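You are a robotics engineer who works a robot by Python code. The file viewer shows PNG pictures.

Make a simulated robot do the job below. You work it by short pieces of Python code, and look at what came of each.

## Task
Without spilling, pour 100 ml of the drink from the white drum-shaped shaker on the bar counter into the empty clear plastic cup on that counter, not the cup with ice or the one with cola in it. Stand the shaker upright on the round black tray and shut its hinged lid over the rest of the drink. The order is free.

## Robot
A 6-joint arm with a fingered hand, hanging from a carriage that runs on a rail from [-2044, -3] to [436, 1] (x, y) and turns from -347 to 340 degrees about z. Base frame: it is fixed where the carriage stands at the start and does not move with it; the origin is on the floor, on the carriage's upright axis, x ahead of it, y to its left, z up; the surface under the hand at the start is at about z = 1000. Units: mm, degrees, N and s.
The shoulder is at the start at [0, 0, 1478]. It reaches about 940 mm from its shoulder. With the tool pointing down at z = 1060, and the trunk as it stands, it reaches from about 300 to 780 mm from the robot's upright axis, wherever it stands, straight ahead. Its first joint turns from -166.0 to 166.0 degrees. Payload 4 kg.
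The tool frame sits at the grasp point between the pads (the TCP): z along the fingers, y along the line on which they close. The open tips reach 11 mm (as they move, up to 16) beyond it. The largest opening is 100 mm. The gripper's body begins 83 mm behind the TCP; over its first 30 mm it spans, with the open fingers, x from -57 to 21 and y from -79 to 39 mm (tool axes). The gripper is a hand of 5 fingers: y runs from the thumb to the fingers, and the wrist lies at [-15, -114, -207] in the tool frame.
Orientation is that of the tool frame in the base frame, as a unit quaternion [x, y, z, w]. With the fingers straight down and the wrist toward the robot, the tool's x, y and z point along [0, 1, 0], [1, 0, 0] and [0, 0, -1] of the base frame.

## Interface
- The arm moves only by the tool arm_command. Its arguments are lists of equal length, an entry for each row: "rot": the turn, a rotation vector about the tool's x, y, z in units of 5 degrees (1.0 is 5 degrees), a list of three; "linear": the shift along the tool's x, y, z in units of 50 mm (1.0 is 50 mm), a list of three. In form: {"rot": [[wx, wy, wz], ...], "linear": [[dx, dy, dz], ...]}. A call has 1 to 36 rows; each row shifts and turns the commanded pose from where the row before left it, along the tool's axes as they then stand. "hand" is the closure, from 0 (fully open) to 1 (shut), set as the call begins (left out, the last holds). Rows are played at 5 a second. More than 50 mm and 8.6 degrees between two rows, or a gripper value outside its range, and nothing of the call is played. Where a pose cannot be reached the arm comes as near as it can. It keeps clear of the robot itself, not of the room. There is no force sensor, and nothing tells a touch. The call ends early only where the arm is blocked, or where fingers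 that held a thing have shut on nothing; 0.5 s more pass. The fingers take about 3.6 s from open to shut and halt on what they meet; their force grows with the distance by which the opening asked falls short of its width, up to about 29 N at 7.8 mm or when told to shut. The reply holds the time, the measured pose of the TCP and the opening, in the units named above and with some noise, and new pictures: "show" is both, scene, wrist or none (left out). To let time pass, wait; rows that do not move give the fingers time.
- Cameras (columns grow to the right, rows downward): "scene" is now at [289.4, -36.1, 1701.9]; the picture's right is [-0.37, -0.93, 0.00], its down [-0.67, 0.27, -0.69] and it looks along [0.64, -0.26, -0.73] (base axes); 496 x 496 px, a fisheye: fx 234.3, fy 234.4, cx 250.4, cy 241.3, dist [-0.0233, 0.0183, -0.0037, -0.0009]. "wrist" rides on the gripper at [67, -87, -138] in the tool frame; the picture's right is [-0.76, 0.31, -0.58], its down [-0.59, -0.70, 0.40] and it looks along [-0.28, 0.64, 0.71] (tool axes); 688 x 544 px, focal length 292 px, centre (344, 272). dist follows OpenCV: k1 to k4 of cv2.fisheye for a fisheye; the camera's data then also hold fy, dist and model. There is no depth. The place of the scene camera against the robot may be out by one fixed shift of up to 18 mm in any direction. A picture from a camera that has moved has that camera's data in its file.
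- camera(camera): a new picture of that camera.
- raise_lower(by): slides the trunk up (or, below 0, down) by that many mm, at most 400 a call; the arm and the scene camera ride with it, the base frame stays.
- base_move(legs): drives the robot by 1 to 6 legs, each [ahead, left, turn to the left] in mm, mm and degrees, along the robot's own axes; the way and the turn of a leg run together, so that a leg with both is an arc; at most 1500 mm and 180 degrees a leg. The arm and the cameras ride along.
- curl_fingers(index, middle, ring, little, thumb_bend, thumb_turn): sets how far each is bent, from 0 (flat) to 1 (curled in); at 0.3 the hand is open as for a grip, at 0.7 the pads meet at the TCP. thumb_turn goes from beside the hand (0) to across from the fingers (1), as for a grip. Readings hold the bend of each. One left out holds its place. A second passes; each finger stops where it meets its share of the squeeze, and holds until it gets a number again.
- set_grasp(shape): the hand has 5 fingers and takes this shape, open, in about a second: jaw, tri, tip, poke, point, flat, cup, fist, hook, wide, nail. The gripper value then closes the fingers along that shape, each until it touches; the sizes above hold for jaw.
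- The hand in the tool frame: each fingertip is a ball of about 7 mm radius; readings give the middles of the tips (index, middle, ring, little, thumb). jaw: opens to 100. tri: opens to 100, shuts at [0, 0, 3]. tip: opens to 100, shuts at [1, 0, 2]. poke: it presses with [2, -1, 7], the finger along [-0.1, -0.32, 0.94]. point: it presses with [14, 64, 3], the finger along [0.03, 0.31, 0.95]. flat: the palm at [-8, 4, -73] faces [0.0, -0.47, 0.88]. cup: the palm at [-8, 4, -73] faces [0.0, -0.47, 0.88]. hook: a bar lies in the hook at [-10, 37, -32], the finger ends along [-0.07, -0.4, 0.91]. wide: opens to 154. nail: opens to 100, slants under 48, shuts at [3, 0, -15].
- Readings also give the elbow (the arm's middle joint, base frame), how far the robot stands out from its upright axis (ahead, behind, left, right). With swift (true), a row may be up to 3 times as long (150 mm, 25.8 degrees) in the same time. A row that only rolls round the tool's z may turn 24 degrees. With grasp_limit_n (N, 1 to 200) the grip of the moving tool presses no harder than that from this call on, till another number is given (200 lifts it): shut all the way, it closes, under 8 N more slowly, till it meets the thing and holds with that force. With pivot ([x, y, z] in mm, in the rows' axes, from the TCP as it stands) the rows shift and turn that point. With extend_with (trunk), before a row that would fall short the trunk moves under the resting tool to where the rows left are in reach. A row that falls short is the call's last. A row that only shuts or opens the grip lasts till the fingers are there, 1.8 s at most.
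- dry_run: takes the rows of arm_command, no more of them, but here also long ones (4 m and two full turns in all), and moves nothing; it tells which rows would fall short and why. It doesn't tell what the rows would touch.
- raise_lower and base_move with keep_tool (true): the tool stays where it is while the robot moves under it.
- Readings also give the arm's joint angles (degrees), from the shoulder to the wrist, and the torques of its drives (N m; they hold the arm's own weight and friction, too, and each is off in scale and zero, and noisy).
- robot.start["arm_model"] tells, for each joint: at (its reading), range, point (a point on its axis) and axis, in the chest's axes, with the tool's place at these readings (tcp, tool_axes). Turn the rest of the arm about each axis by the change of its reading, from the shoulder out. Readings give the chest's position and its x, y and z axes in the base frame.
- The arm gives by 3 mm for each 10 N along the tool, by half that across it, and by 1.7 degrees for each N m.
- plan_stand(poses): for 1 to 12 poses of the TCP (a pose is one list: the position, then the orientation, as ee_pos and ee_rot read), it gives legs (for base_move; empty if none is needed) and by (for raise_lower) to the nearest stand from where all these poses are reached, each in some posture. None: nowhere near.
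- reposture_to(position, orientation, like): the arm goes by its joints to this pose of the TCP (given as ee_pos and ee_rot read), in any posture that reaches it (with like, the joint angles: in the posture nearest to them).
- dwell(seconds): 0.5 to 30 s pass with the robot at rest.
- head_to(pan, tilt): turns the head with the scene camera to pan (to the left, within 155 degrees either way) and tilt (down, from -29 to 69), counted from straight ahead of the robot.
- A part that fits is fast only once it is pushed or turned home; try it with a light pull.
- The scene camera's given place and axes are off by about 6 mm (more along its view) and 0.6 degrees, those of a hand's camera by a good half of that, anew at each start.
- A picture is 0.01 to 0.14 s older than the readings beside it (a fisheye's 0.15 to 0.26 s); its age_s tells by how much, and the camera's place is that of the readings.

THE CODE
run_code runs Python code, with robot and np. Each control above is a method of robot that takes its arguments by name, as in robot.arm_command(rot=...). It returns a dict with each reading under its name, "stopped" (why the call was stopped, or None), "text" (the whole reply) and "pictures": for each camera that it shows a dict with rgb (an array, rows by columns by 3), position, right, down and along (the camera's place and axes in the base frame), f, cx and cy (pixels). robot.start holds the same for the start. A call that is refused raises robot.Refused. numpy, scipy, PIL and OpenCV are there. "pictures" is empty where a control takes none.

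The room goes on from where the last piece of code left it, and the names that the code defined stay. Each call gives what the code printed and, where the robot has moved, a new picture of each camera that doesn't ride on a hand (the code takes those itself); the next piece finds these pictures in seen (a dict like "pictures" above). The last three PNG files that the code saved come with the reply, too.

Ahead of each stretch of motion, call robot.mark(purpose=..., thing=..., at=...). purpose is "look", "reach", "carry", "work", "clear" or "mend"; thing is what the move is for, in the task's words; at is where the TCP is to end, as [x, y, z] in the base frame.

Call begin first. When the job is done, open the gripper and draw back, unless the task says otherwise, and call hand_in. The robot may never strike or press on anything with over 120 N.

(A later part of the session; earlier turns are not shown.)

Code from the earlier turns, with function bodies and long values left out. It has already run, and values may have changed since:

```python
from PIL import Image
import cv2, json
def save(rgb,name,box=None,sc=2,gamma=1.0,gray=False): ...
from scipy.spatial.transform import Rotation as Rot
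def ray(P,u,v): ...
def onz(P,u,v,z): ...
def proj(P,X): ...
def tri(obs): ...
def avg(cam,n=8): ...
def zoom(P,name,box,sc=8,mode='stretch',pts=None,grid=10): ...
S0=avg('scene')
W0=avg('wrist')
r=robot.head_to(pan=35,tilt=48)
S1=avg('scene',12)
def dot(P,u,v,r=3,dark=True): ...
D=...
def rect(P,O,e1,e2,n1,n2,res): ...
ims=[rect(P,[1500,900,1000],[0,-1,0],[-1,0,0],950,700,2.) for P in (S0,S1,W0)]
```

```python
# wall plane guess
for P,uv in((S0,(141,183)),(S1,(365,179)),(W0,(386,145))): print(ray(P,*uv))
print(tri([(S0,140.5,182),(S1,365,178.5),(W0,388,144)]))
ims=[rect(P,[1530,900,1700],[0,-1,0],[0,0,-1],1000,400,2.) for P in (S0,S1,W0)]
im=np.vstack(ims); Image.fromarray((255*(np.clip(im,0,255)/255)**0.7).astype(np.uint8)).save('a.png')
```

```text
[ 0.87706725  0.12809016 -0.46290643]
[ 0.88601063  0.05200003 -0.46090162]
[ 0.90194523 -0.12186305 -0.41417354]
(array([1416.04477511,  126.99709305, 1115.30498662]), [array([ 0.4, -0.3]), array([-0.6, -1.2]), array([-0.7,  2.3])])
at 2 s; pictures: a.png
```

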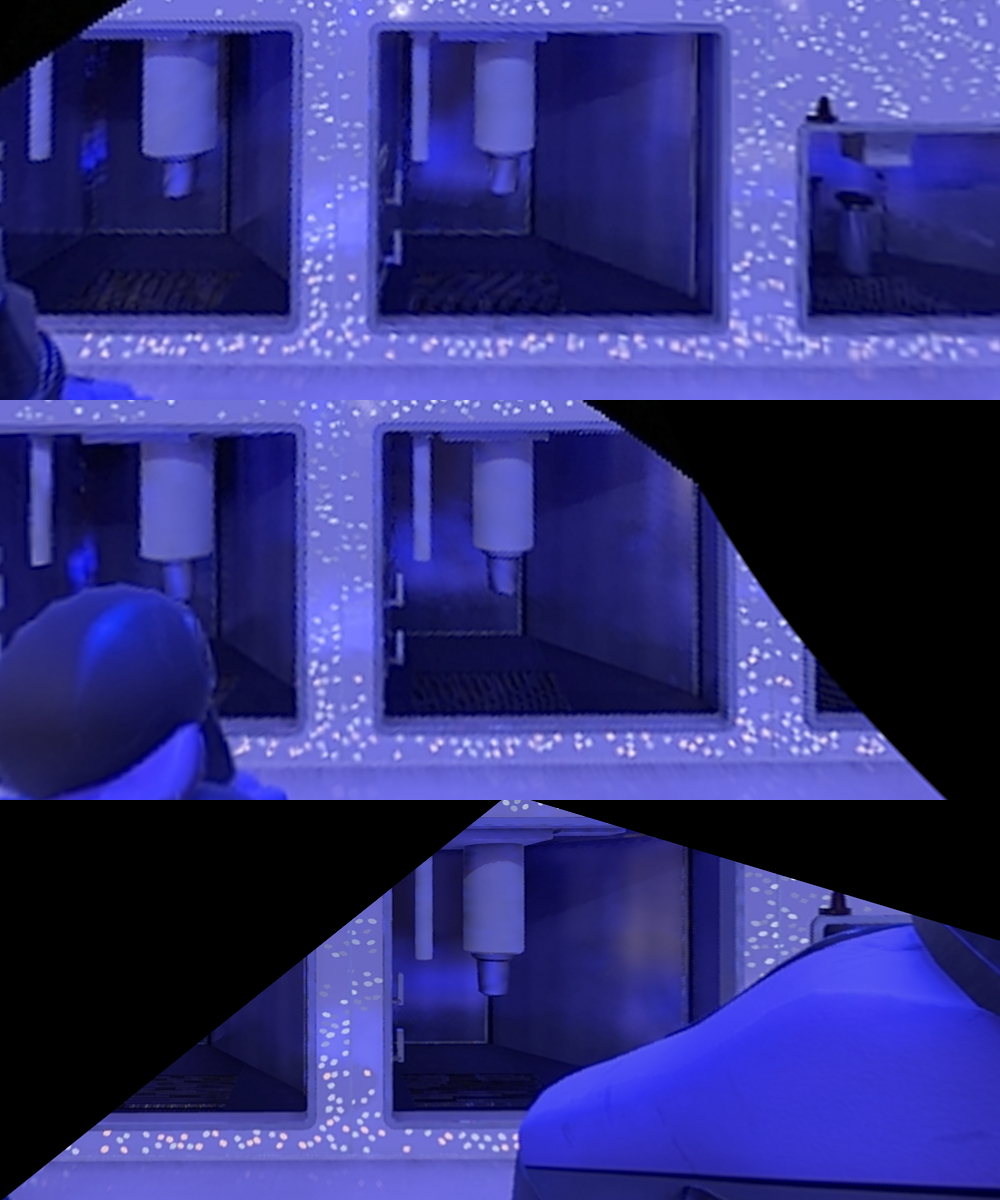

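```python
from scipy.optimize import least_squares
from scipy.ndimage import gaussian_filter as gf
V={'S0':S0,'S1':S1,'W0':W0}
def match(Pa,Pb,X,e1,e2,half=20,res=2.,srch=20,Xb=None,ch=0):
    e1=np.array(e1,float);e2=np.array(e2,float);X=np.array(X,float); Xb=X if Xb is None else np.array(Xb,float)
    a=rect(Pa,X-half*res*(e1+e2),e1,e2,2*half+1,2*half+1,res)[...,ch]
    H=half+srch
    b=rect(Pb,Xb-H*res*(e1+e2),e1,e2,2*H+1,2*H+1,res)[...,ch]
    a=gf(a,1.2)-gf(a,6);b=gf(b,1.2)-gf(b,6)
    c=cv2.matchTemplate(b,a,cv2.TM_CCOEFF_NORMED); j,i=np.unravel_index(c.argmax(),c.shape)
    if min(i,j)==0 or max(i,j)==2*srch: return None,0
    di=.5*(c[j,i-1]-c[j,i+1])/(c[j,i-1]-2*c[j,i]+c[j,i+1]); dj=.5*(c[j-1,i]-c[j+1,i])/(c[j-1,i]-2*c[j,i]+c[j+1,i])
    return Xb+res*((i+di-srch)*e1+(j+dj-srch)*e2),c.max()
T=[] # tracks: (kind,{view:(u,v)})
for k,o in D.items(): T.append(('c',{n:np.array(x[1:]) for n,x in zip(('S0','S1','W0'),o)}))
T.append(('c',{'S0':np.array(dot(S0,60.3,357,2)),'S1':np.array(dot(S1,196.4,252.7,2))}))
cands=[(y,1005) for y in (620,500,380,240,100,0,-100,-250,-400,-550,-700)]+[(235,z) for z in (1100,1200,1300,1400,1500,1600)]+[(-620,z) for z in (1100,1200)]+[(y,z) for y in(400,200,0,-200) for z in (1720,1850)]
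for y,z in cands:
    X=[1530,y,z]; t={'S0':proj(S0,X)[0]}
    for n in('S1','W0'):
        Y,c=match(S0,V[n],X,[0,-1,0],[0,0,-1],half=16)
        if c>0.7: t[n]=proj(V[n],Y)[0]; print(y,z,n,(Y-X).round(1),round(c,2))
    if len(t)>1:T.append(('w',t))
def corr(P,c):
    Q=dict(P); B=np.array([P['right'],P['down'],P['along']]).T
    if P.get('model')=='fisheye': dp,dr,sh=c[0:3],c[3:6],c[6:9]
    else: dp,dr,sh=c[9:12],c[12:15],np.zeros(3)
    Q['position']=P['position']+B@dp+sh; B2=B@Rot.from_rotvec(np.radians(dr)).as_matrix()
    Q['right'],Q['down'],Q['along']=B2.T; return Q
sig=np.array([4,4,8,.4,.4,.4,8,8,8,2,2,4,.25,.25,.25,4.])
def BA(T,V,extra=None):
    X0=[]
    for k,t in T:
        n=list(t)[0]
        if k=='c': X0.append(onz(V[n],*t[n],1000))
        elif k=='w': d=ray(V[n],*t[n]);p=V[n]['position'];X0.append(p+d*(1490-p[0])/d[0])
        else: X0.append(tri([(V[n],*t[n]) for n in t])[0])
    def f(x):
        c=x[:16]; X=x[16:].reshape(-1,3); r=[c/sig]
        for n in V:
            idx=[i for i,(k,t) in enumerate(T) if n in t]
            if idx: r.append(((proj(corr(V[n],c),X[idx])-np.array([T[i][1][n] for i in idx]))/0.3).ravel())
        r.append([(X[i,2]-1000-c[15])/0.5 for i,(k,t) in enumerate(T) if k=='c'])
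        if extra: r.append(extra(c))
        return np.concatenate(r)
    s=least_squares(f,np.r_[np.zeros(16),np.ravel(X0)],loss='soft_l1',f_scale=2)
    cov=np.linalg.inv(s.jac.T@s.jac)
    return s.x[:16],s.x[16:].reshape(-1,3),np.sqrt(np.diag(cov))[:16],np.sqrt(np.mean(s.fun**2))
cal,Xs,sd,rms=BA(T,V)
np.set_printoptions(suppress=True,precision=2,linewidth=150)
print(cal,sd,rms);print(Xs)
```

```text
620 1005 W0 [  0.  -36.2   7.7] 0.9
500 1005 W0 [  0.  -35.1   8.6] 0.91
380 1005 S1 [  0.  -14.2  -4.9] 0.9
380 1005 W0 [  0.  -34.2   9.2] 0.9
240 1005 S1 [  0.  -13.7  -4.1] 0.91
240 1005 W0 [  0.  -32.3   9.7] 0.91
100 1005 S1 [  0.  -14.4  -0.8] 0.92
100 1005 W0 [  0.  -32.1  11.9] 0.93
0 1005 S1 [  0.  -13.4   0. ] 0.93
0 1005 W0 [  0.  -30.5  11.9] 0.92
-100 1005 S1 [  0.  -14.5   1.1] 0.91
-250 1005 S1 [  0.  -14.7   2.6] 0.88
-400 1005 S1 [  0.  -14.4   4.4] 0.95
-550 1005 S1 [  0.  -15.5   5.6] 0.93
-700 1005 S1 [  0.  -15.8   7.6] 0.87
235 1100 S1 [  0.  -12.4  -3.8] 0.89
235 1100 W0 [  0.  -31.6   9. ] 0.89
235 1200 S1 [  0.  -11.4  -3.4] 0.96
235 1200 W0 [  0.  -30.5   8.2] 0.95
235 1300 S1 [ 0.  -9.8 -2.9] 0.92
235 1300 W0 [  0.  -29.2   7.9] 0.92
235 1400 S1 [  0.  -10.1  -3.3] 0.94
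235 1400 W0 [  0.  -28.9   6.6] 0.73
235 1500 S1 [ 0.  -8.  -2.7] 0.94
235 1600 S1 [ 0.  -6.8 -2.6] 0.94
-620 1100 S1 [  0.  -14.    6.8] 0.9
-620 1200 S1 [  0.  -13.3   7.1] 0.9
400 1720 S1 [ 0.  -5.3 -4.2] 0.96
200 1850 S1 [ 0.  -4.2 -2. ] 0.96
0 1720 S1 [ 0.  -6.   0.2] 0.97
0 1720 W0 [ 0.  -2.4 36. ] 1.0
-200 1720 S1 [ 0.  -5.8  2.4] 0.73
[  1.17   2.21   6.31   0.72   0.05  -0.07   1.37  -1.96 -13.14   0.38  -0.36  -3.01   0.03  -1.16   0.36  -0.92] [1.09 3.55 3.96 0.08 0.19 0.2  4.56 3.93 6.97 1.95 1.99 3.73 0.18 0.33 0.2  3.8 ] 2.2404956951360946
[[ 601.15   -5.64  999.08]
 [ 603.54 -256.22  999.04]
 [ 608.99 -501.45  999.09]
 [ 627.82  549.38  999.08]
 [1496.74  588.64 1024.34]
 [1494.84  472.26 1024.44]
 [1492.65  356.21 1024.42]
 [1495.66  222.38 1021.78]
 [1494.22   87.05 1023.14]
 [1497.86   -8.9  1020.37]
 [1497.61 -105.66 1023.77]
 [1495.37 -250.06 1025.74]
 [1499.93 -395.9  1024.16]
 [1487.52 -535.87 1031.46]
 [1484.63 -677.86 1034.01]
 [1487.74  216.88 1116.9 ]
 [1482.04  216.45 1214.55]
 [1476.88  216.24 1311.17]
 [1472.4   215.08 1405.61]
 [1497.26  221.68 1498.81]
 [1495.97  222.23 1595.77]
 [1490.87 -604.3  1120.92]
 [1481.69 -599.87 1220.2 ]
 [1494.03  382.65 1711.25]
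 [1487.98  188.8  1837.58]
 [1522.43   -0.37 1741.91]
 [1489.98 -197.94 1714.36]]
at 2 s; pictures: none, as the robot has not moved
```

```python
T[-2][1].pop('W0')
cal,Xs,sd,rms=BA(T,V); print(cal,sd,rms);print(Xs[:4],Xs[4:,0])
C={n:corr(V[n],cal) for n in V}
def circ(c,r,n=60,ax=(0,0,1)):
    ax=np.array(ax,float);ax/=np.linalg.norm(ax); e1=np.cross(ax,[0,1,0.01]);e1/=np.linalg.norm(e1);e2=np.cross(ax,e1)
    t=np.linspace(0,2*np.pi,n,endpoint=False); return np.array(c)+r*(np.outer(np.cos(t),e1)+np.outer(np.sin(t),e2))
def blob_edge(P,u,v,ch=2,R=25,thr=None,up=8):
    u0,v0=int(u),int(v); a=np.array(P['rgb'],np.float32)[v0-R:v0+R+1,u0-R:u0+R+1,ch]
    a=cv2.resize(a,None,fx=up,fy=up,interpolation=cv2.INTER_CUBIC)
    m=(a<thr).astype(np.uint8); n,l=cv2.connectedComponents(m); m=(l==l[R*up,R*up]).astype(np.uint8)
    c=max(cv2.findContours(m,cv2.RETR_EXTERNAL,cv2.CHAIN_APPROX_NONE)[0],key=len)[:,0].astype(float)
    return (c+.5)/up-.5+[u0-R,v0-R]
def fitc(XY):
    A=np.c_[2*XY[:,0],2*XY[:,1],np.ones(len(XY))];s=np.linalg.lstsq(A,(XY[:,:2]**2).sum(1),rcond=None)[0]
    r=np.sqrt(s[2]+s[0]**2+s[1]**2); return np.array([s[0],s[1],r,np.std(np.hypot(XY[:,0]-s[0],XY[:,1]-s[1]))])
print(S0['rgb'][241,183:222,2])
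e0=blob_edge(S0,202,241,thr=160)[::8]; e1=blob_edge(S1,389,271,thr=150)[::8]
for z in(1140,1150,1160,1170,1180,1190):
    print(z,fitc(np.array([onz(C['S0'],*p,z) for p in e0])),fitc(np.array([onz(C['S1'],*p,z) for p in e1])))
print('bottom W0',fitc(np.array([onz(C['W0'],*p,1003) for p in[(364,333),(356,336),(349,341),(344,349),(341.5,358),(341,368),(342,378)]])))
print('bottom S0',fitc(np.array([onz(C['S0'],*p,1003) for p in[(191,284),(196,287),(202,289.3),(210,290),(217,288.5),(223,285.5),(228,280)]])))
print('bottom S1',fitc(np.array([onz(C['S1'],*p,1003) for p in[(349.5,292),(351,301),(356,309),(362,314),(370,317),(377,317)]])))
tips=np.array(robot.start['fingertips']); R0=Rot.from_quat(robot.start['ee_rot']).as_matrix(); Tp=tips@R0.T+robot.start['ee_pos']
zoom(W0,'a.png',(260,200,460,470),4,'gamma',pts=proj(C['W0'],Tp))
zoom(S0,'b.png',(55,205,115,265),12,'gamma',pts=proj(C['S0'],Tp))
```

```text
[ 1.64 -0.09  6.48  0.73  0.27  0.15  2.16 -9.09 -4.24 -0.34 -0.25 -1.29  0.13 -0.14  0.08  0.5 ] [1.05 3.29 3.58 0.08 0.17 0.17 4.33 3.82 5.79 1.95 1.98 3.45 0.18 0.2  0.17 3.76] 0.2817671197076993
[[ 607.1   -14.57 1000.5 ]
 [ 608.98 -269.17 1000.5 ]
 [ 612.98 -517.38 1000.51]
 [ 637.71  547.21 1000.5 ]] [1527.26 1523.1  1518.59 1519.1  1515.23 1517.09 1521.51 1518.43 1522.25 1508.83 1505.08 1516.84 1516.61 1515.57 1514.48 1523.05 1521.75 1511.9
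 1502.62 1520.66 1513.49 1511.23 1513.44]
[252.25 254.75 248.12 252.25 255.   236.88 166.88 123.62 104.    99.    97.38  96.12  94.62  93.38  92.12  91.75  91.88  92.88  94.5   96.12  95.62
  92.75  92.38  92.25  91.62  93.12  94.25  94.5   95.5   94.75  96.    97.   109.75 161.25 222.38 255.   252.   255.   253.88]
1140 [ 851.96 -104.34   45.95    0.88] [ 852.51 -109.7    46.17    0.9 ]
1150 [ 841.89 -103.33   45.12    0.86] [ 842.19 -106.86   45.33    0.89]
1160 [ 831.82 -102.32   44.29    0.85] [ 831.86 -104.03   44.49    0.87]
1170 [ 821.75 -101.31   43.46    0.83] [ 821.54 -101.19   43.65    0.86]
1180 [ 811.68 -100.3    42.63    0.81] [811.22 -98.35  42.81   0.84]
1190 [801.61 -99.29  41.8    0.8 ] [800.89 -95.51  41.98   0.82]
bottom W0 [ 829.6  -104.91   83.95    0.49]
bottom S0 [ 829.03 -103.26   83.63    0.97]
bottom S1 [ 830.31 -104.47   84.3     0.1 ]
at 2 s; pictures: a.png, b.png
```

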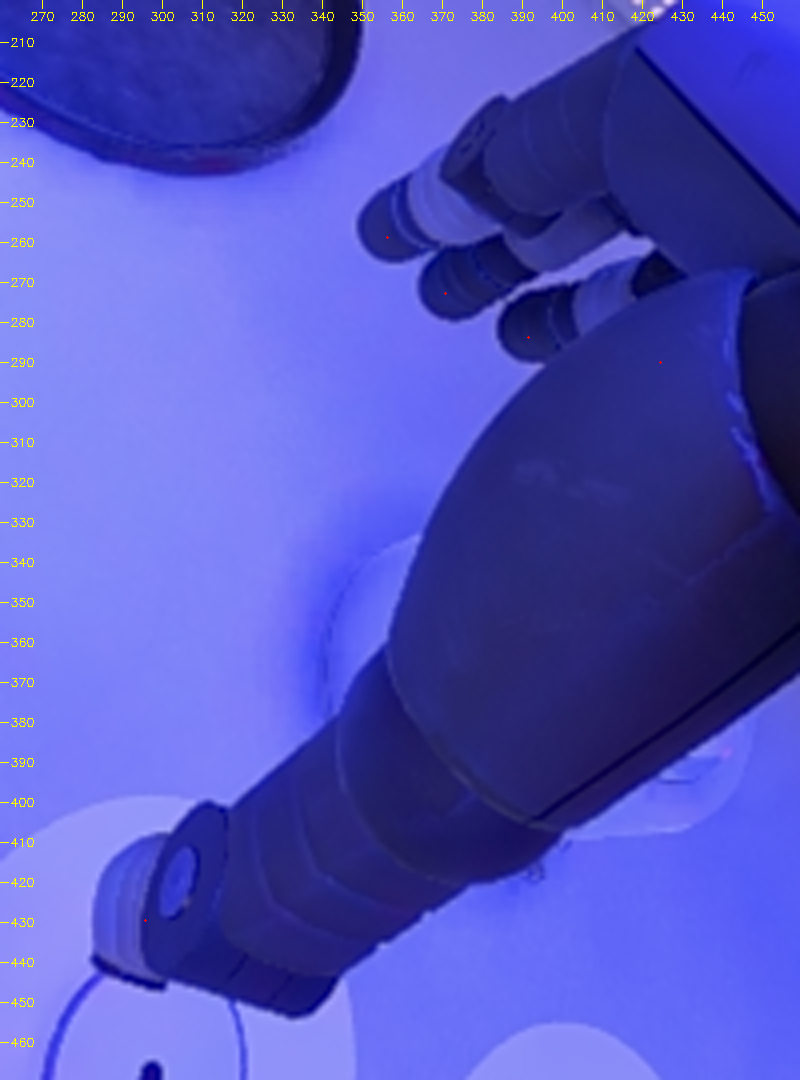

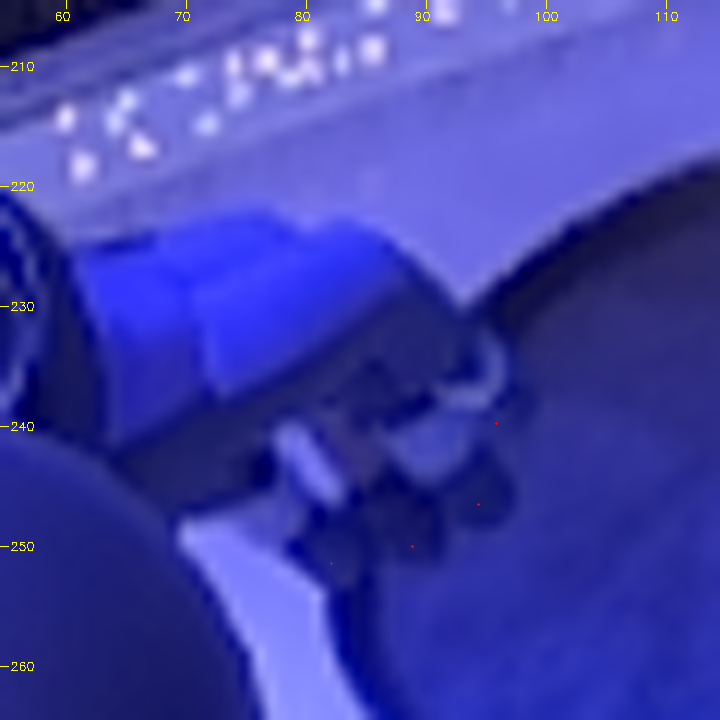

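```python
sc0=np.array([830,-104.])
def profile_pt(P,u,v,c=sc0):
    # for each z radius of ray from the axis
    return [(z,round(np.linalg.norm(onz(P,u,v,z)[:2]-c),1)) for z in range(1100,1171,10)]
def fitring(obs,c=sc0):
    def f(x): return [np.linalg.norm(onz(P,u,v,x[0])[:2]-c)-x[1] for P,pts in obs for u,v in pts]
    s=least_squares(f,[1140,60]); return s.x,np.std(s.fun)
print('dark ring',fitring([(C['S0'],[(184,246),(185.5,251.5),(190,256),(200,258.8),(210,257),(217,252.5),(221.5,245),(222,241)]),(C['S1'],[(371,265.5),(370.3,271),(373,278),(378,285),(385,289),(392,290.3),(398,289)])]))
print('lip outer',fitring([(C['S0'],[(186.3,244),(190,250),(200,253),(210,251.3),(216,246.5),(218.5,240)]),(C['S1'],[(374.3,268),(384,282),(393,285),(400,283)])]))
print('shoulder',fitring([(C['S0'],[(195,263.5),(203,264.5),(210,263)]),(C['S1'],[(365.5,272),(369,281),(374,288),(380,293)])]))
print('hinge',tri([(C['S0'],207.8,226),(C['S1'],401,262)]))
print('tab',tri([(C['S0'],206,193.4),(C['S1'],421.7,235.5)]))
print('lidc',tri([(C['S0'],206.5,208.6),(C['S1'],412.3,248)]))
print('catch',tri([(C['S0'],197.5,254.5),(C['S1'],377,278)]))
print('thing',tri([(C['S0'],233,277),(C['S1'],383,318),(C['W0'],392,417)]))
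pts=np.vstack([circ([830,-104,1162],44),circ([830,-104,1003],84),circ([830,-104,1130],80)])
zoom(S0,'a.png',(170,185,250,300),12,pts=proj(C['S0'],pts)); zoom(S1,'b.png',(340,225,435,330),12,pts=proj(C['S1'],pts)); zoom(W0,'c.png',(325,320,465,435),8,'gamma',pts=proj(C['W0'],pts))
```

```text
dark ring (array([1147.89,   62.89]), np.float64(1.4203850157866498))
lip outer (array([1162.64,   53.28]), np.float64(1.2734922154819057))
shoulder (array([1136.17,   75.1 ]), np.float64(1.0434265270995087))
hinge (array([ 891.28, -137.35, 1163.61]), [array([ 0., -0.]), array([-0.1, -0. ])])
tab (array([ 901.5 , -149.13, 1288.13]), [array([ 0.1, -0. ]), array([-0.1, -0. ])])
lidc (array([ 890.29, -142.  , 1237.83]), [array([0.1, 0. ]), array([-0. , -0.1])])
catch (array([ 797.49,  -75.17, 1142.2 ]), [array([0.1, 0.1]), array([ 0. , -0.1])])
thing (array([ 760.66, -174.22, 1016.8 ]), [array([-0. ,  0.2]), array([-0.2,  0.1]), array([ 0.6, -0.4])])
at 2 s; pictures: a.png, b.png, c.png
```

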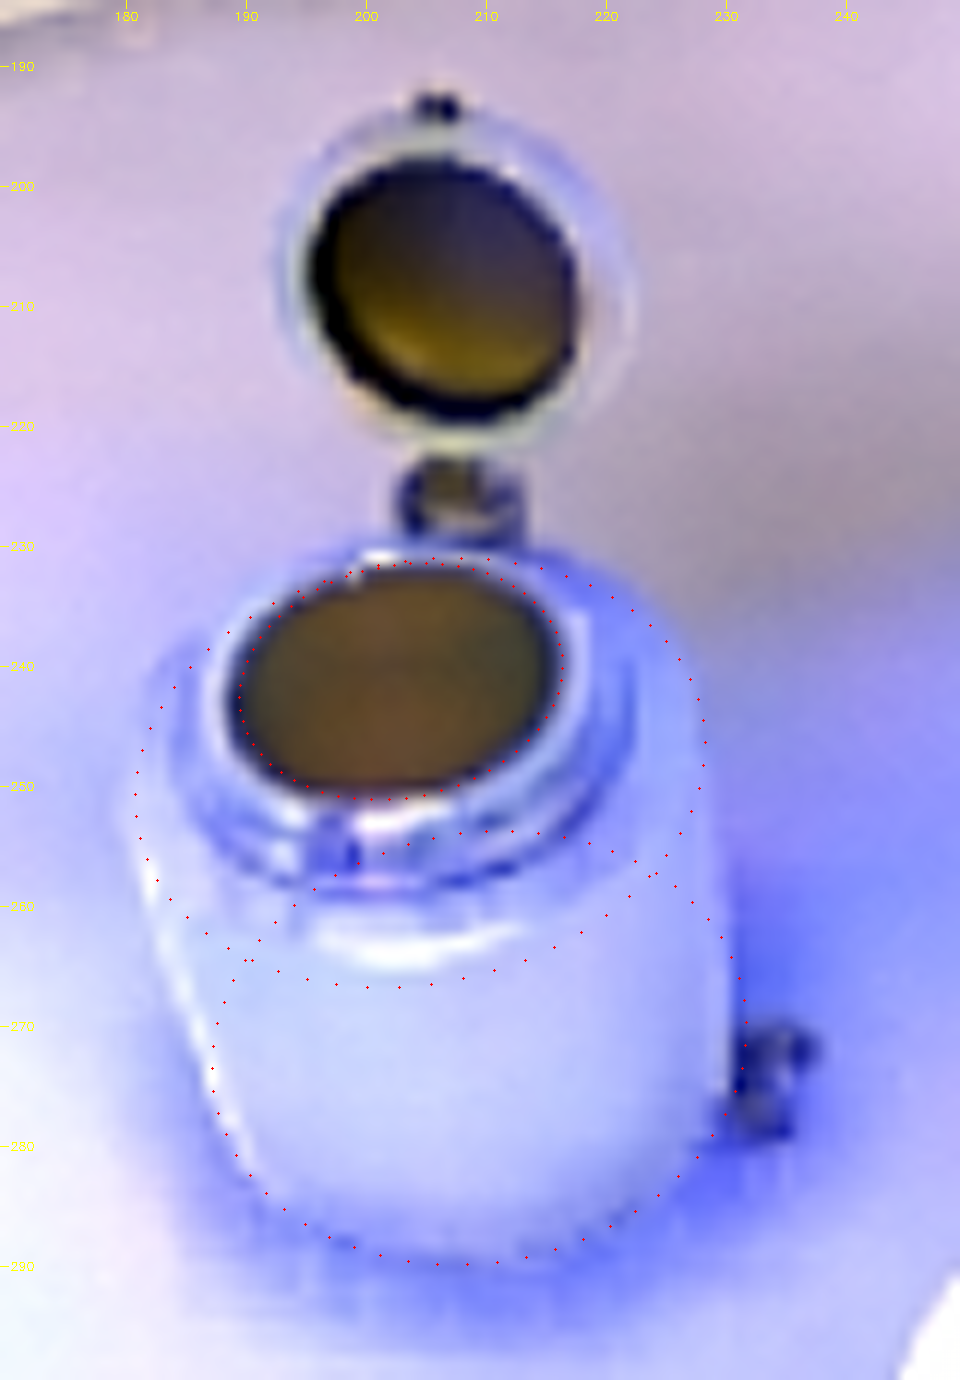

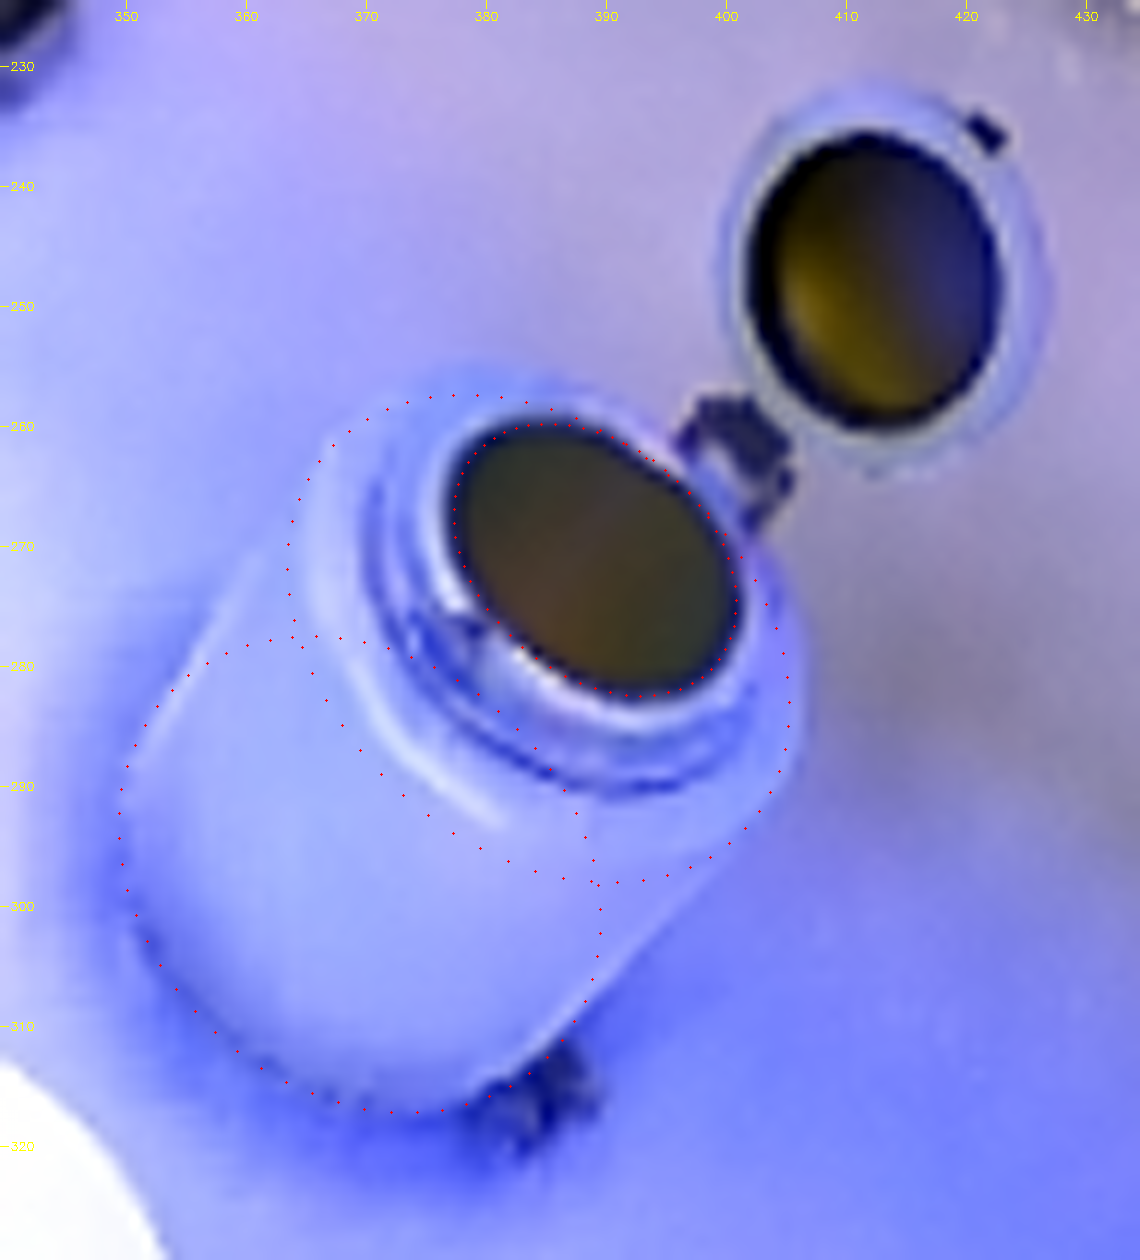

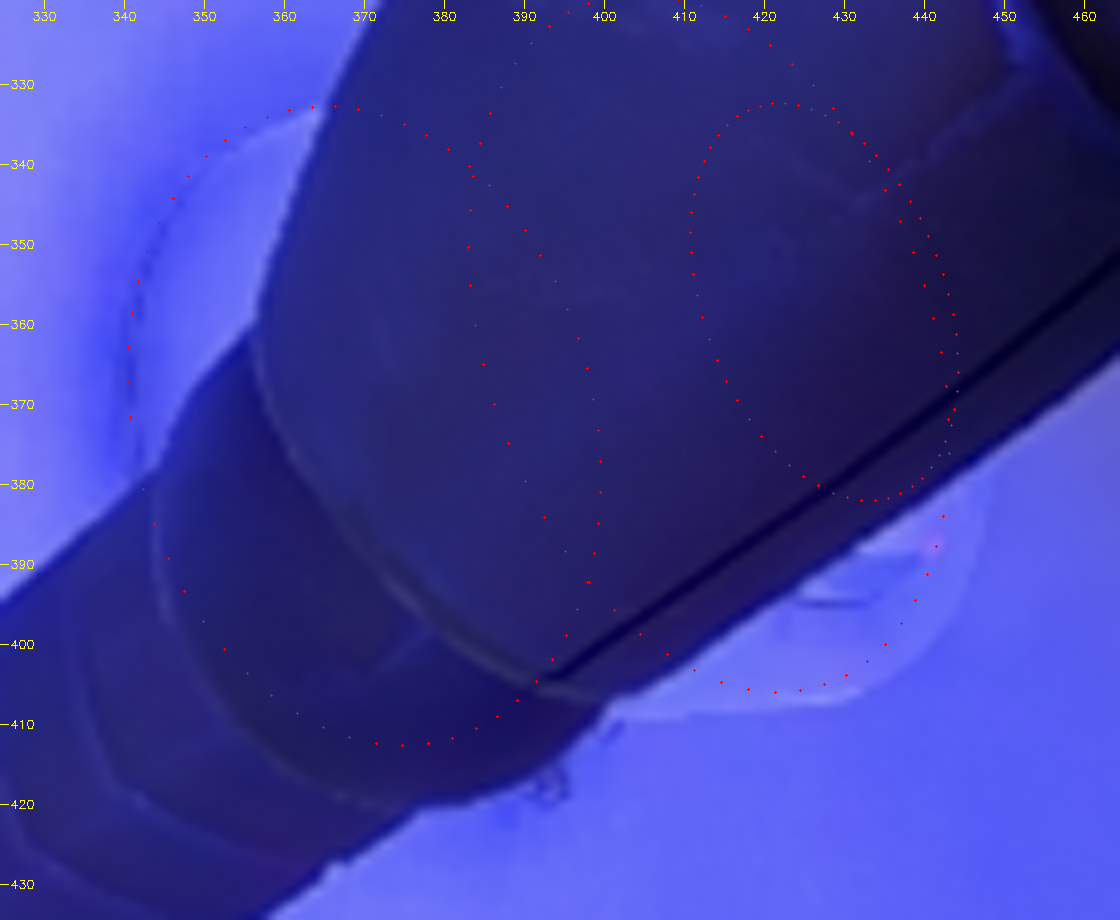

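```python
AM=robot.start['arm_model']; q0=np.array(AM['at']); PT=np.array(AM['point']); AX=np.array(AM['axis']); RG=np.array(AM['range'])
J=[0,1,3,4,5,6]
def fk(q,chest=(0,0,1478),hd=0,pts=False):
    R=Rot.from_euler('z',hd,degrees=True).as_matrix();t=np.array(chest,float);P=[]
    for i in J:
        P.append(R@PT[i]+t)
        Ri=Rot.from_rotvec(AX[i]/np.linalg.norm(AX[i])*np.radians(q[i]-q0[i])).as_matrix()
        t=t+R@(PT[i]-Ri@PT[i]);R=R@Ri
    o=(R@np.array(AM['tcp'])+t,R@np.array(AM['tool_axes']).T)
    return o+(np.array(P),) if pts else o
def ik(p,R,qi,chest=(0,0,1478),hd=0):
    def f(x):
        q=np.zeros(7);q[J]=x;a,B=fk(q,chest,hd); return np.r_[a-p,300*Rot.from_matrix(R.T@B).as_rotvec()]
    s=least_squares(f,np.clip(np.array(qi,float)[J],RG[J,0]+.01,RG[J,1]-.01),bounds=(RG[J,0],RG[J,1]),max_nfev=60)
    q=np.zeros(7);q[J]=s.x;return q,np.linalg.norm(s.fun)
def Rz(a): return Rot.from_euler('z',a,degrees=True).as_matrix()
def Rax(ax,a): ax=np.array(ax,float); return Rot.from_rotvec(ax/np.linalg.norm(ax)*np.radians(a)).as_matrix()
def side(az,pitch=0,roll=0):
    return Rz(az)@Rax([0,1,0],pitch)@Rax([1,0,0],roll)@np.array([[0,0,1],[0,-1,0],[1,0,0.]])
for az in(-90,-60,-31,0,30,60,90):
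    for ch in((0,0,1478),(0,0,1300)):
        q,e=ik(np.array([830,-104,1090.]),side(az),[0,60,0,60,0,0,90],ch); print(az,ch,q,round(e,1),fk(q,ch,pts=True)[2][2])
zoom(S0,'a.png',(195,205,255,260),16,pts=proj(C['S0'],[[830+130*.857,-104-130*.515,z] for z in range(1020,1140,10)]))
```

```text
-90 (0, 0, 1478) [-12.55  65.55   0.     2.    84.   -21.74 120.01] 332.7 [ 344.99   76.8  1358.48]
-90 (0, 0, 1300) [-10.53  75.09   0.     2.    84.   -12.24 107.15] 311.4 [ 362.16   67.29 1240.72]
-60 (0, 0, 1478) [-14.02  59.05   0.    11.15  79.01  -9.49 110.34] 226.8 [ 327.59   81.77 1319.26]
-60 (0, 0, 1300) [-13.89  69.56   0.    11.81  84.    -5.02  98.24] 184.5 [ 350.39   86.6  1205.49]
-31 (0, 0, 1478) [-11.39  54.98   0.    13.57  63.41   1.39 108.71] 132.4 [ 319.1    64.26 1295.67]
-31 (0, 0, 1300) [-12.66  66.81   0.    13.56  70.34   0.22  98.5 ] 80.4 [ 347.34   77.99 1188.31]
0 (0, 0, 1478) [ -4.19  51.23   0.    14.27  39.03  15.78 104.66] 48.8 [ 312.08   22.85 1274.82]
0 (0, 0, 1300) [-5.83 51.07  0.   42.03 42.88 -2.26 87.89] 0.0 [ 310.72   31.73 1095.91]
30 (0, 0, 1478) [10.6  50.9   0.   12.32 -3.39 25.15 88.27] 20.4 [ 306.4   -57.36 1272.99]
30 (0, 0, 1300) [ 10.87  41.68   0.    59.61  -3.94 -11.26  90.77] 0.0 [ 269.91  -51.84 1047.68]
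60 (0, 0, 1478) [ 22.21  52.96   0.    13.95 -38.58  13.17  75.15] 77.8 [ 295.25 -120.55 1284.36]
60 (0, 0, 1300) [ 24.16  65.22   0.    13.69 -45.44   6.99  82.1 ] 18.7 [ 321.85 -144.39 1178.48]
90 (0, 0, 1478) [ 27.03  56.7    0.    13.3  -58.6    0.85  70.93] 168.2 [ 294.71 -150.39 1305.57]
90 (0, 0, 1300) [ 27.98  68.03   0.    13.23 -64.99  -0.43  81.75] 120.4 [ 316.4  -168.1  1195.92]
at 2 s; pictures: a.png
```

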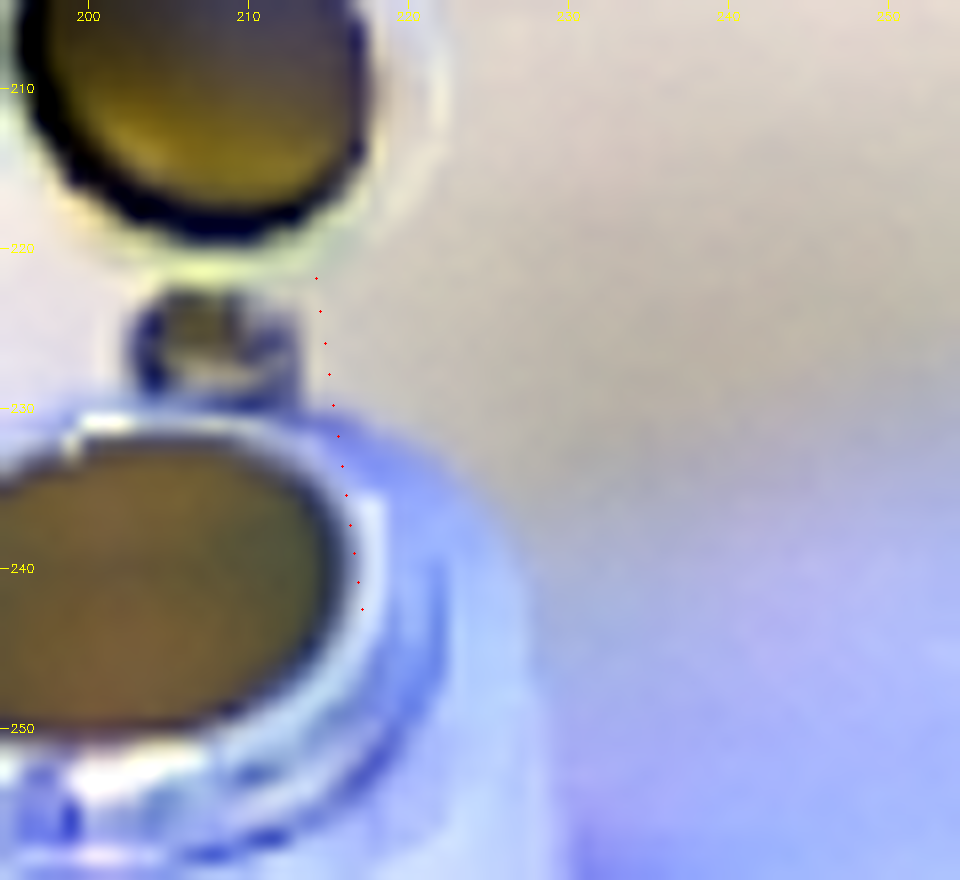

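```python
robot.mark(purpose='reach',thing='white drum-shaped shaker',at=[837,185,1374])
r=robot.head_to(pan=-25,tilt=58)
r=robot.base_move(legs=[[200,0,0]]); print(r['text'])
V['S2']=S2=avg('scene',12); V['W1']=W1=avg('wrist',6)
C={n:corr(V[n],cal) for n in V}
def around(n,X,half,name,sc,mode='stretch',pts=None,grid=10):
    P=corr(V[n],cal); u,v=proj(P,X)[0].astype(int); H,Wd=P['rgb'].shape[:2]
    zoom(P,name,(max(0,u-half),max(0,v-half),min(Wd,u+half),min(H,v+half)),sc,mode,None if pts is None else proj(P,pts),grid)
around('S2',[840,-110,1130],70,'a.png',9)
zoom(W1,'b.png',(0,0,688,544),2,'gamma',grid=50)
```

```text
time_s: 5.1
ee_pos: [840.7, 183.5, 1375.4]
ee_rot: [0.708, 0.706, 0.0, -0.001]
opening: 99.9
shape: jaw
bend: [0.3, 0.3, 0.3, 0.3, 0.3, 0.98]
fingertips: [[6.1, 55.3, 0.1], [-10.6, 57.0, 3.7], [-28.0, 57.2, -0.8], [-42.4, 52.5, -20.8], [-0.4, -58.3, 3.1]]
joint angles: [-14.7, 61.2, 0.0, 86.1, -23.1, -112.9, 33.3]
joint torques: [0.34, 23.44, 0.16, 6.43, 0.15, 0.88, -0.04]
elbow: [536.9, 87.3, 1330.4]
trunk travel left (down, up): [-430.0, 170.0]
robot x, y, heading: [205.4, 2.0, -0.3]
stands out: [708.0, 94.0, 269.0, 99.0]
chest position: [203.8, -0.2, 1477.6]
chest axes: [[1.0, -0.0017, 0.0], [0.0017, 1.0, 0.0], [0.0, 0.0, 1.0]]
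head pan, tilt: [-25.0, 58.1]
at 5 s; pictures: scene, a.png, b.png
```

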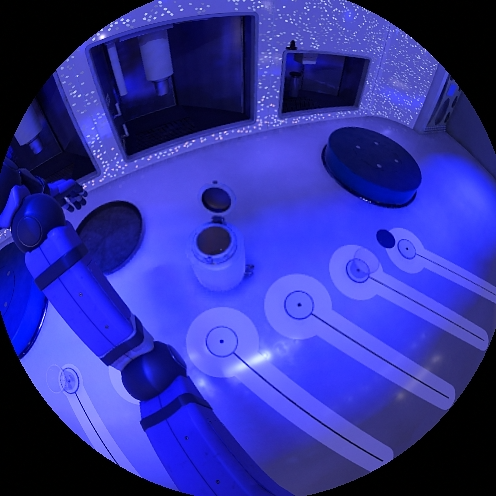

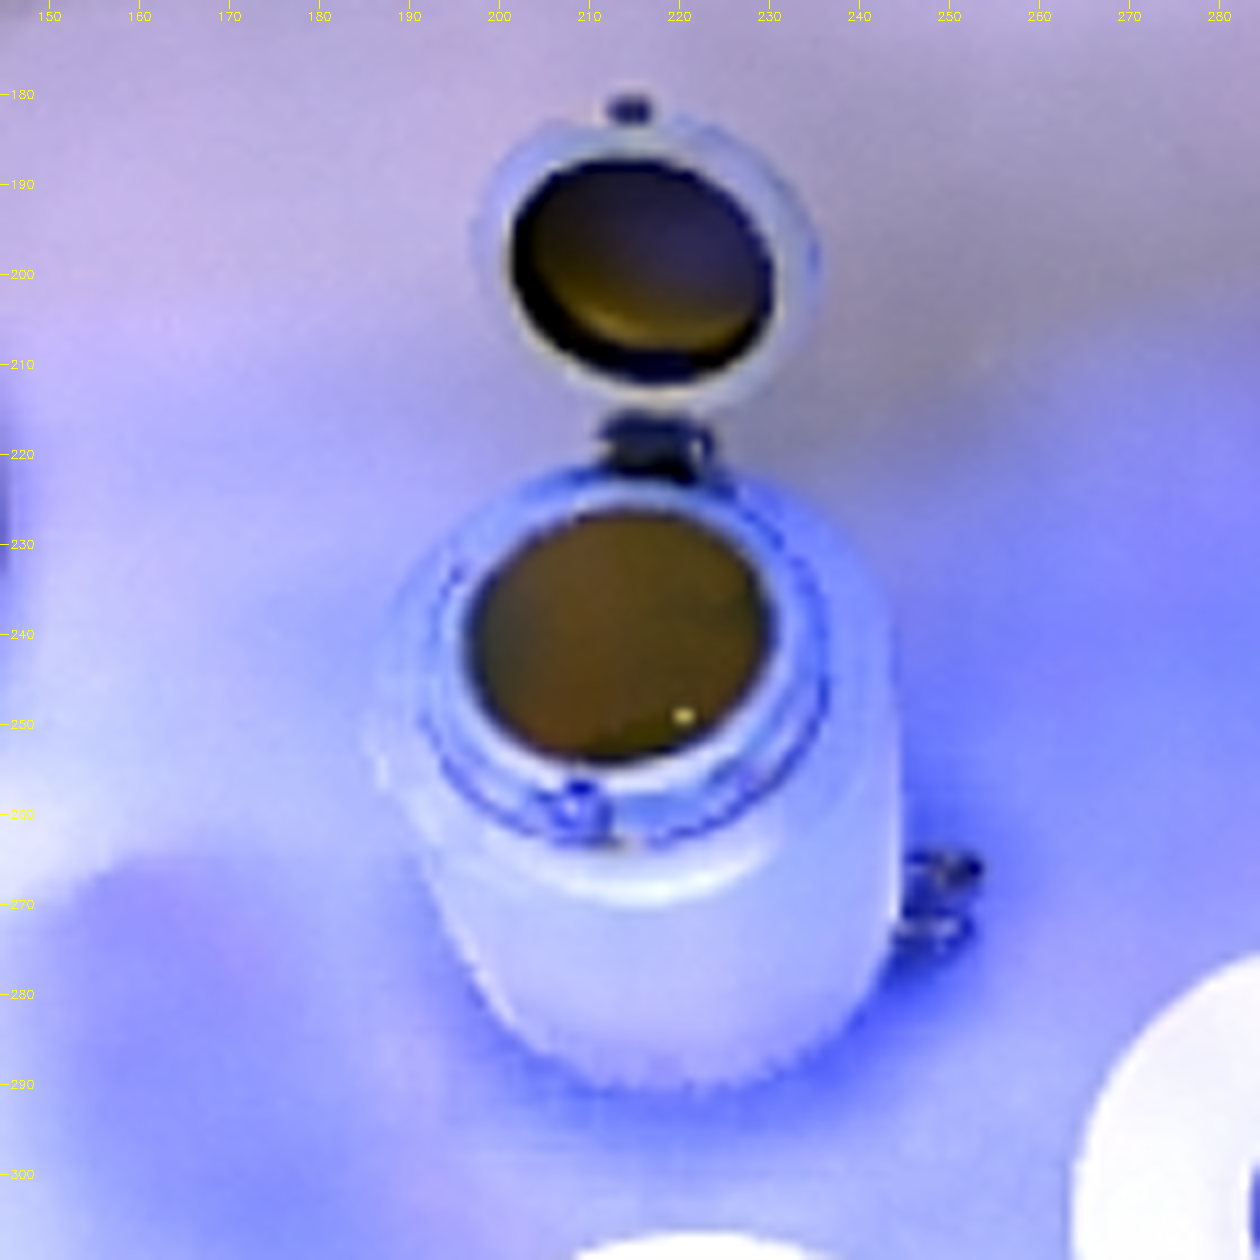

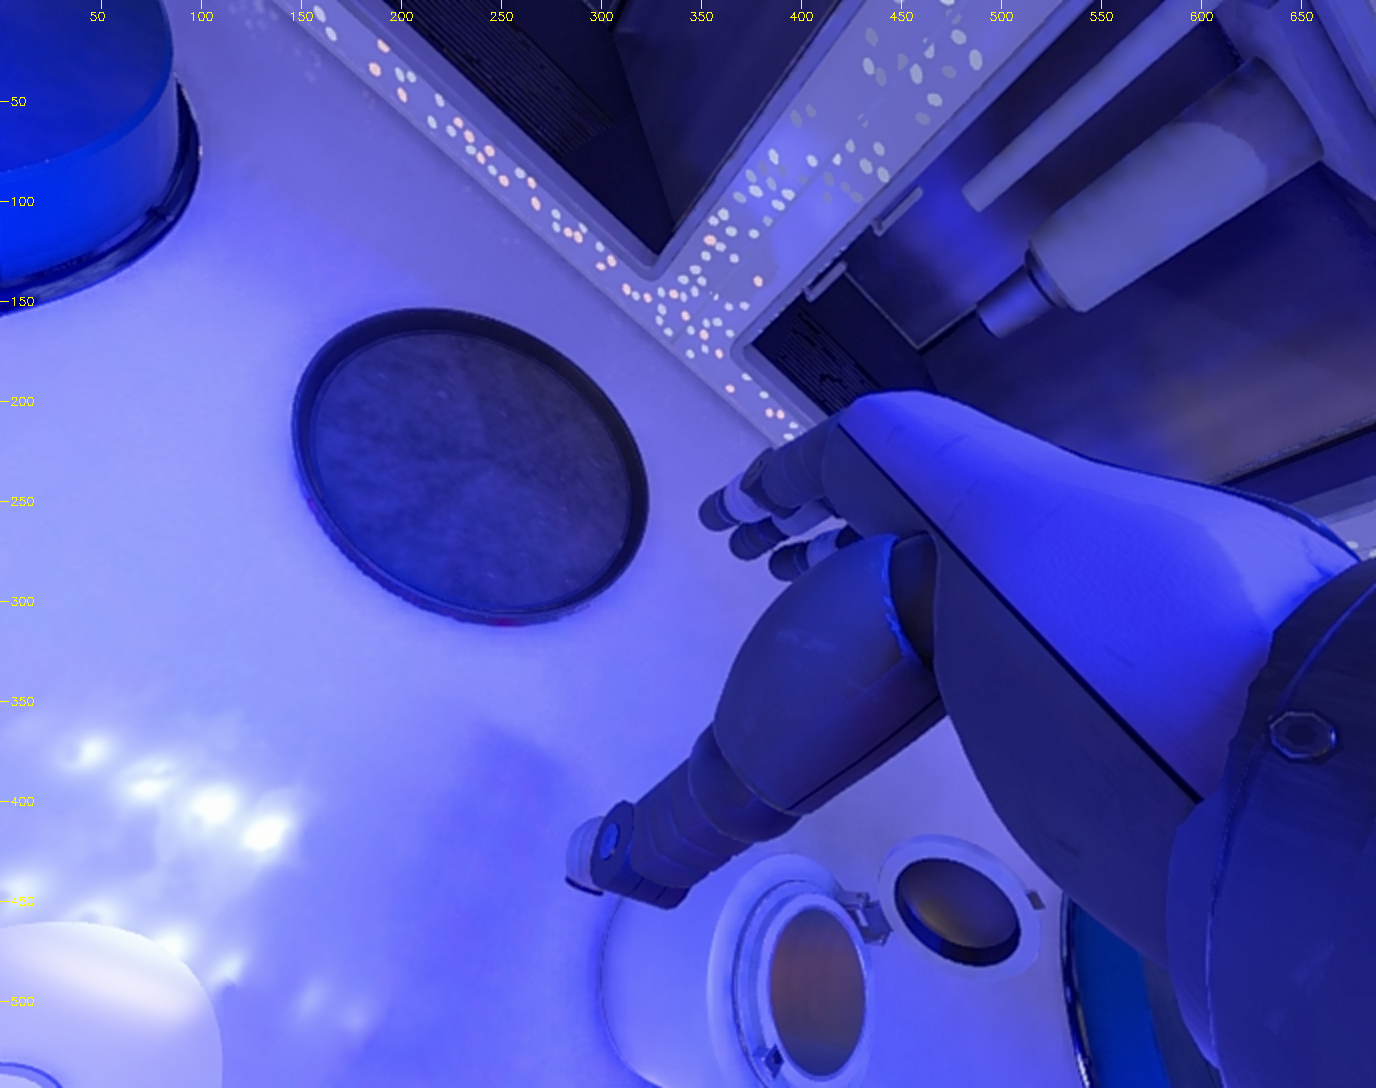

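```python
def virt(P,X,f=2400,n=1100,up=(0,0,1)):
    a=np.array(X,float)-P['position'];a/=np.linalg.norm(a); r=np.cross(a,up);r/=np.linalg.norm(r);d=np.cross(a,r)
    im=rect(P,P['position']+a*f-r*n/2-d*n/2,r,d,n,n,1.)
    return dict(position=P['position'],right=r,down=d,along=a,f=f,cx=n/2,cy=n/2,rgb=im)
Q=virt(C['W1'],[850,-110,1150],1900)
zoom(Q,'a.png',(0,0,1100,1100),1,'gamma',grid=50)
Q2=virt(C['W1'],[840,-104,1150],3000)
a=Q2['rgb'][...,0]; Q3=dict(Q2,rgb=np.repeat(np.clip(128+3*(a-gf(a,60)),0,255)[...,None],3,2))
zoom(Q3,'b.png',(0,0,1100,1100),1,None,grid=50)
```

```text
code2:36: RuntimeWarning: invalid value encountered in power
  elif mode=='gamma': a=255*(a/255)**0.7
code2:38: RuntimeWarning: invalid value encountered in cast
  a=np.ascontiguousarray(np.clip(a,0,255).astype(np.uint8))
at 5 s; pictures: a.png, b.png
```

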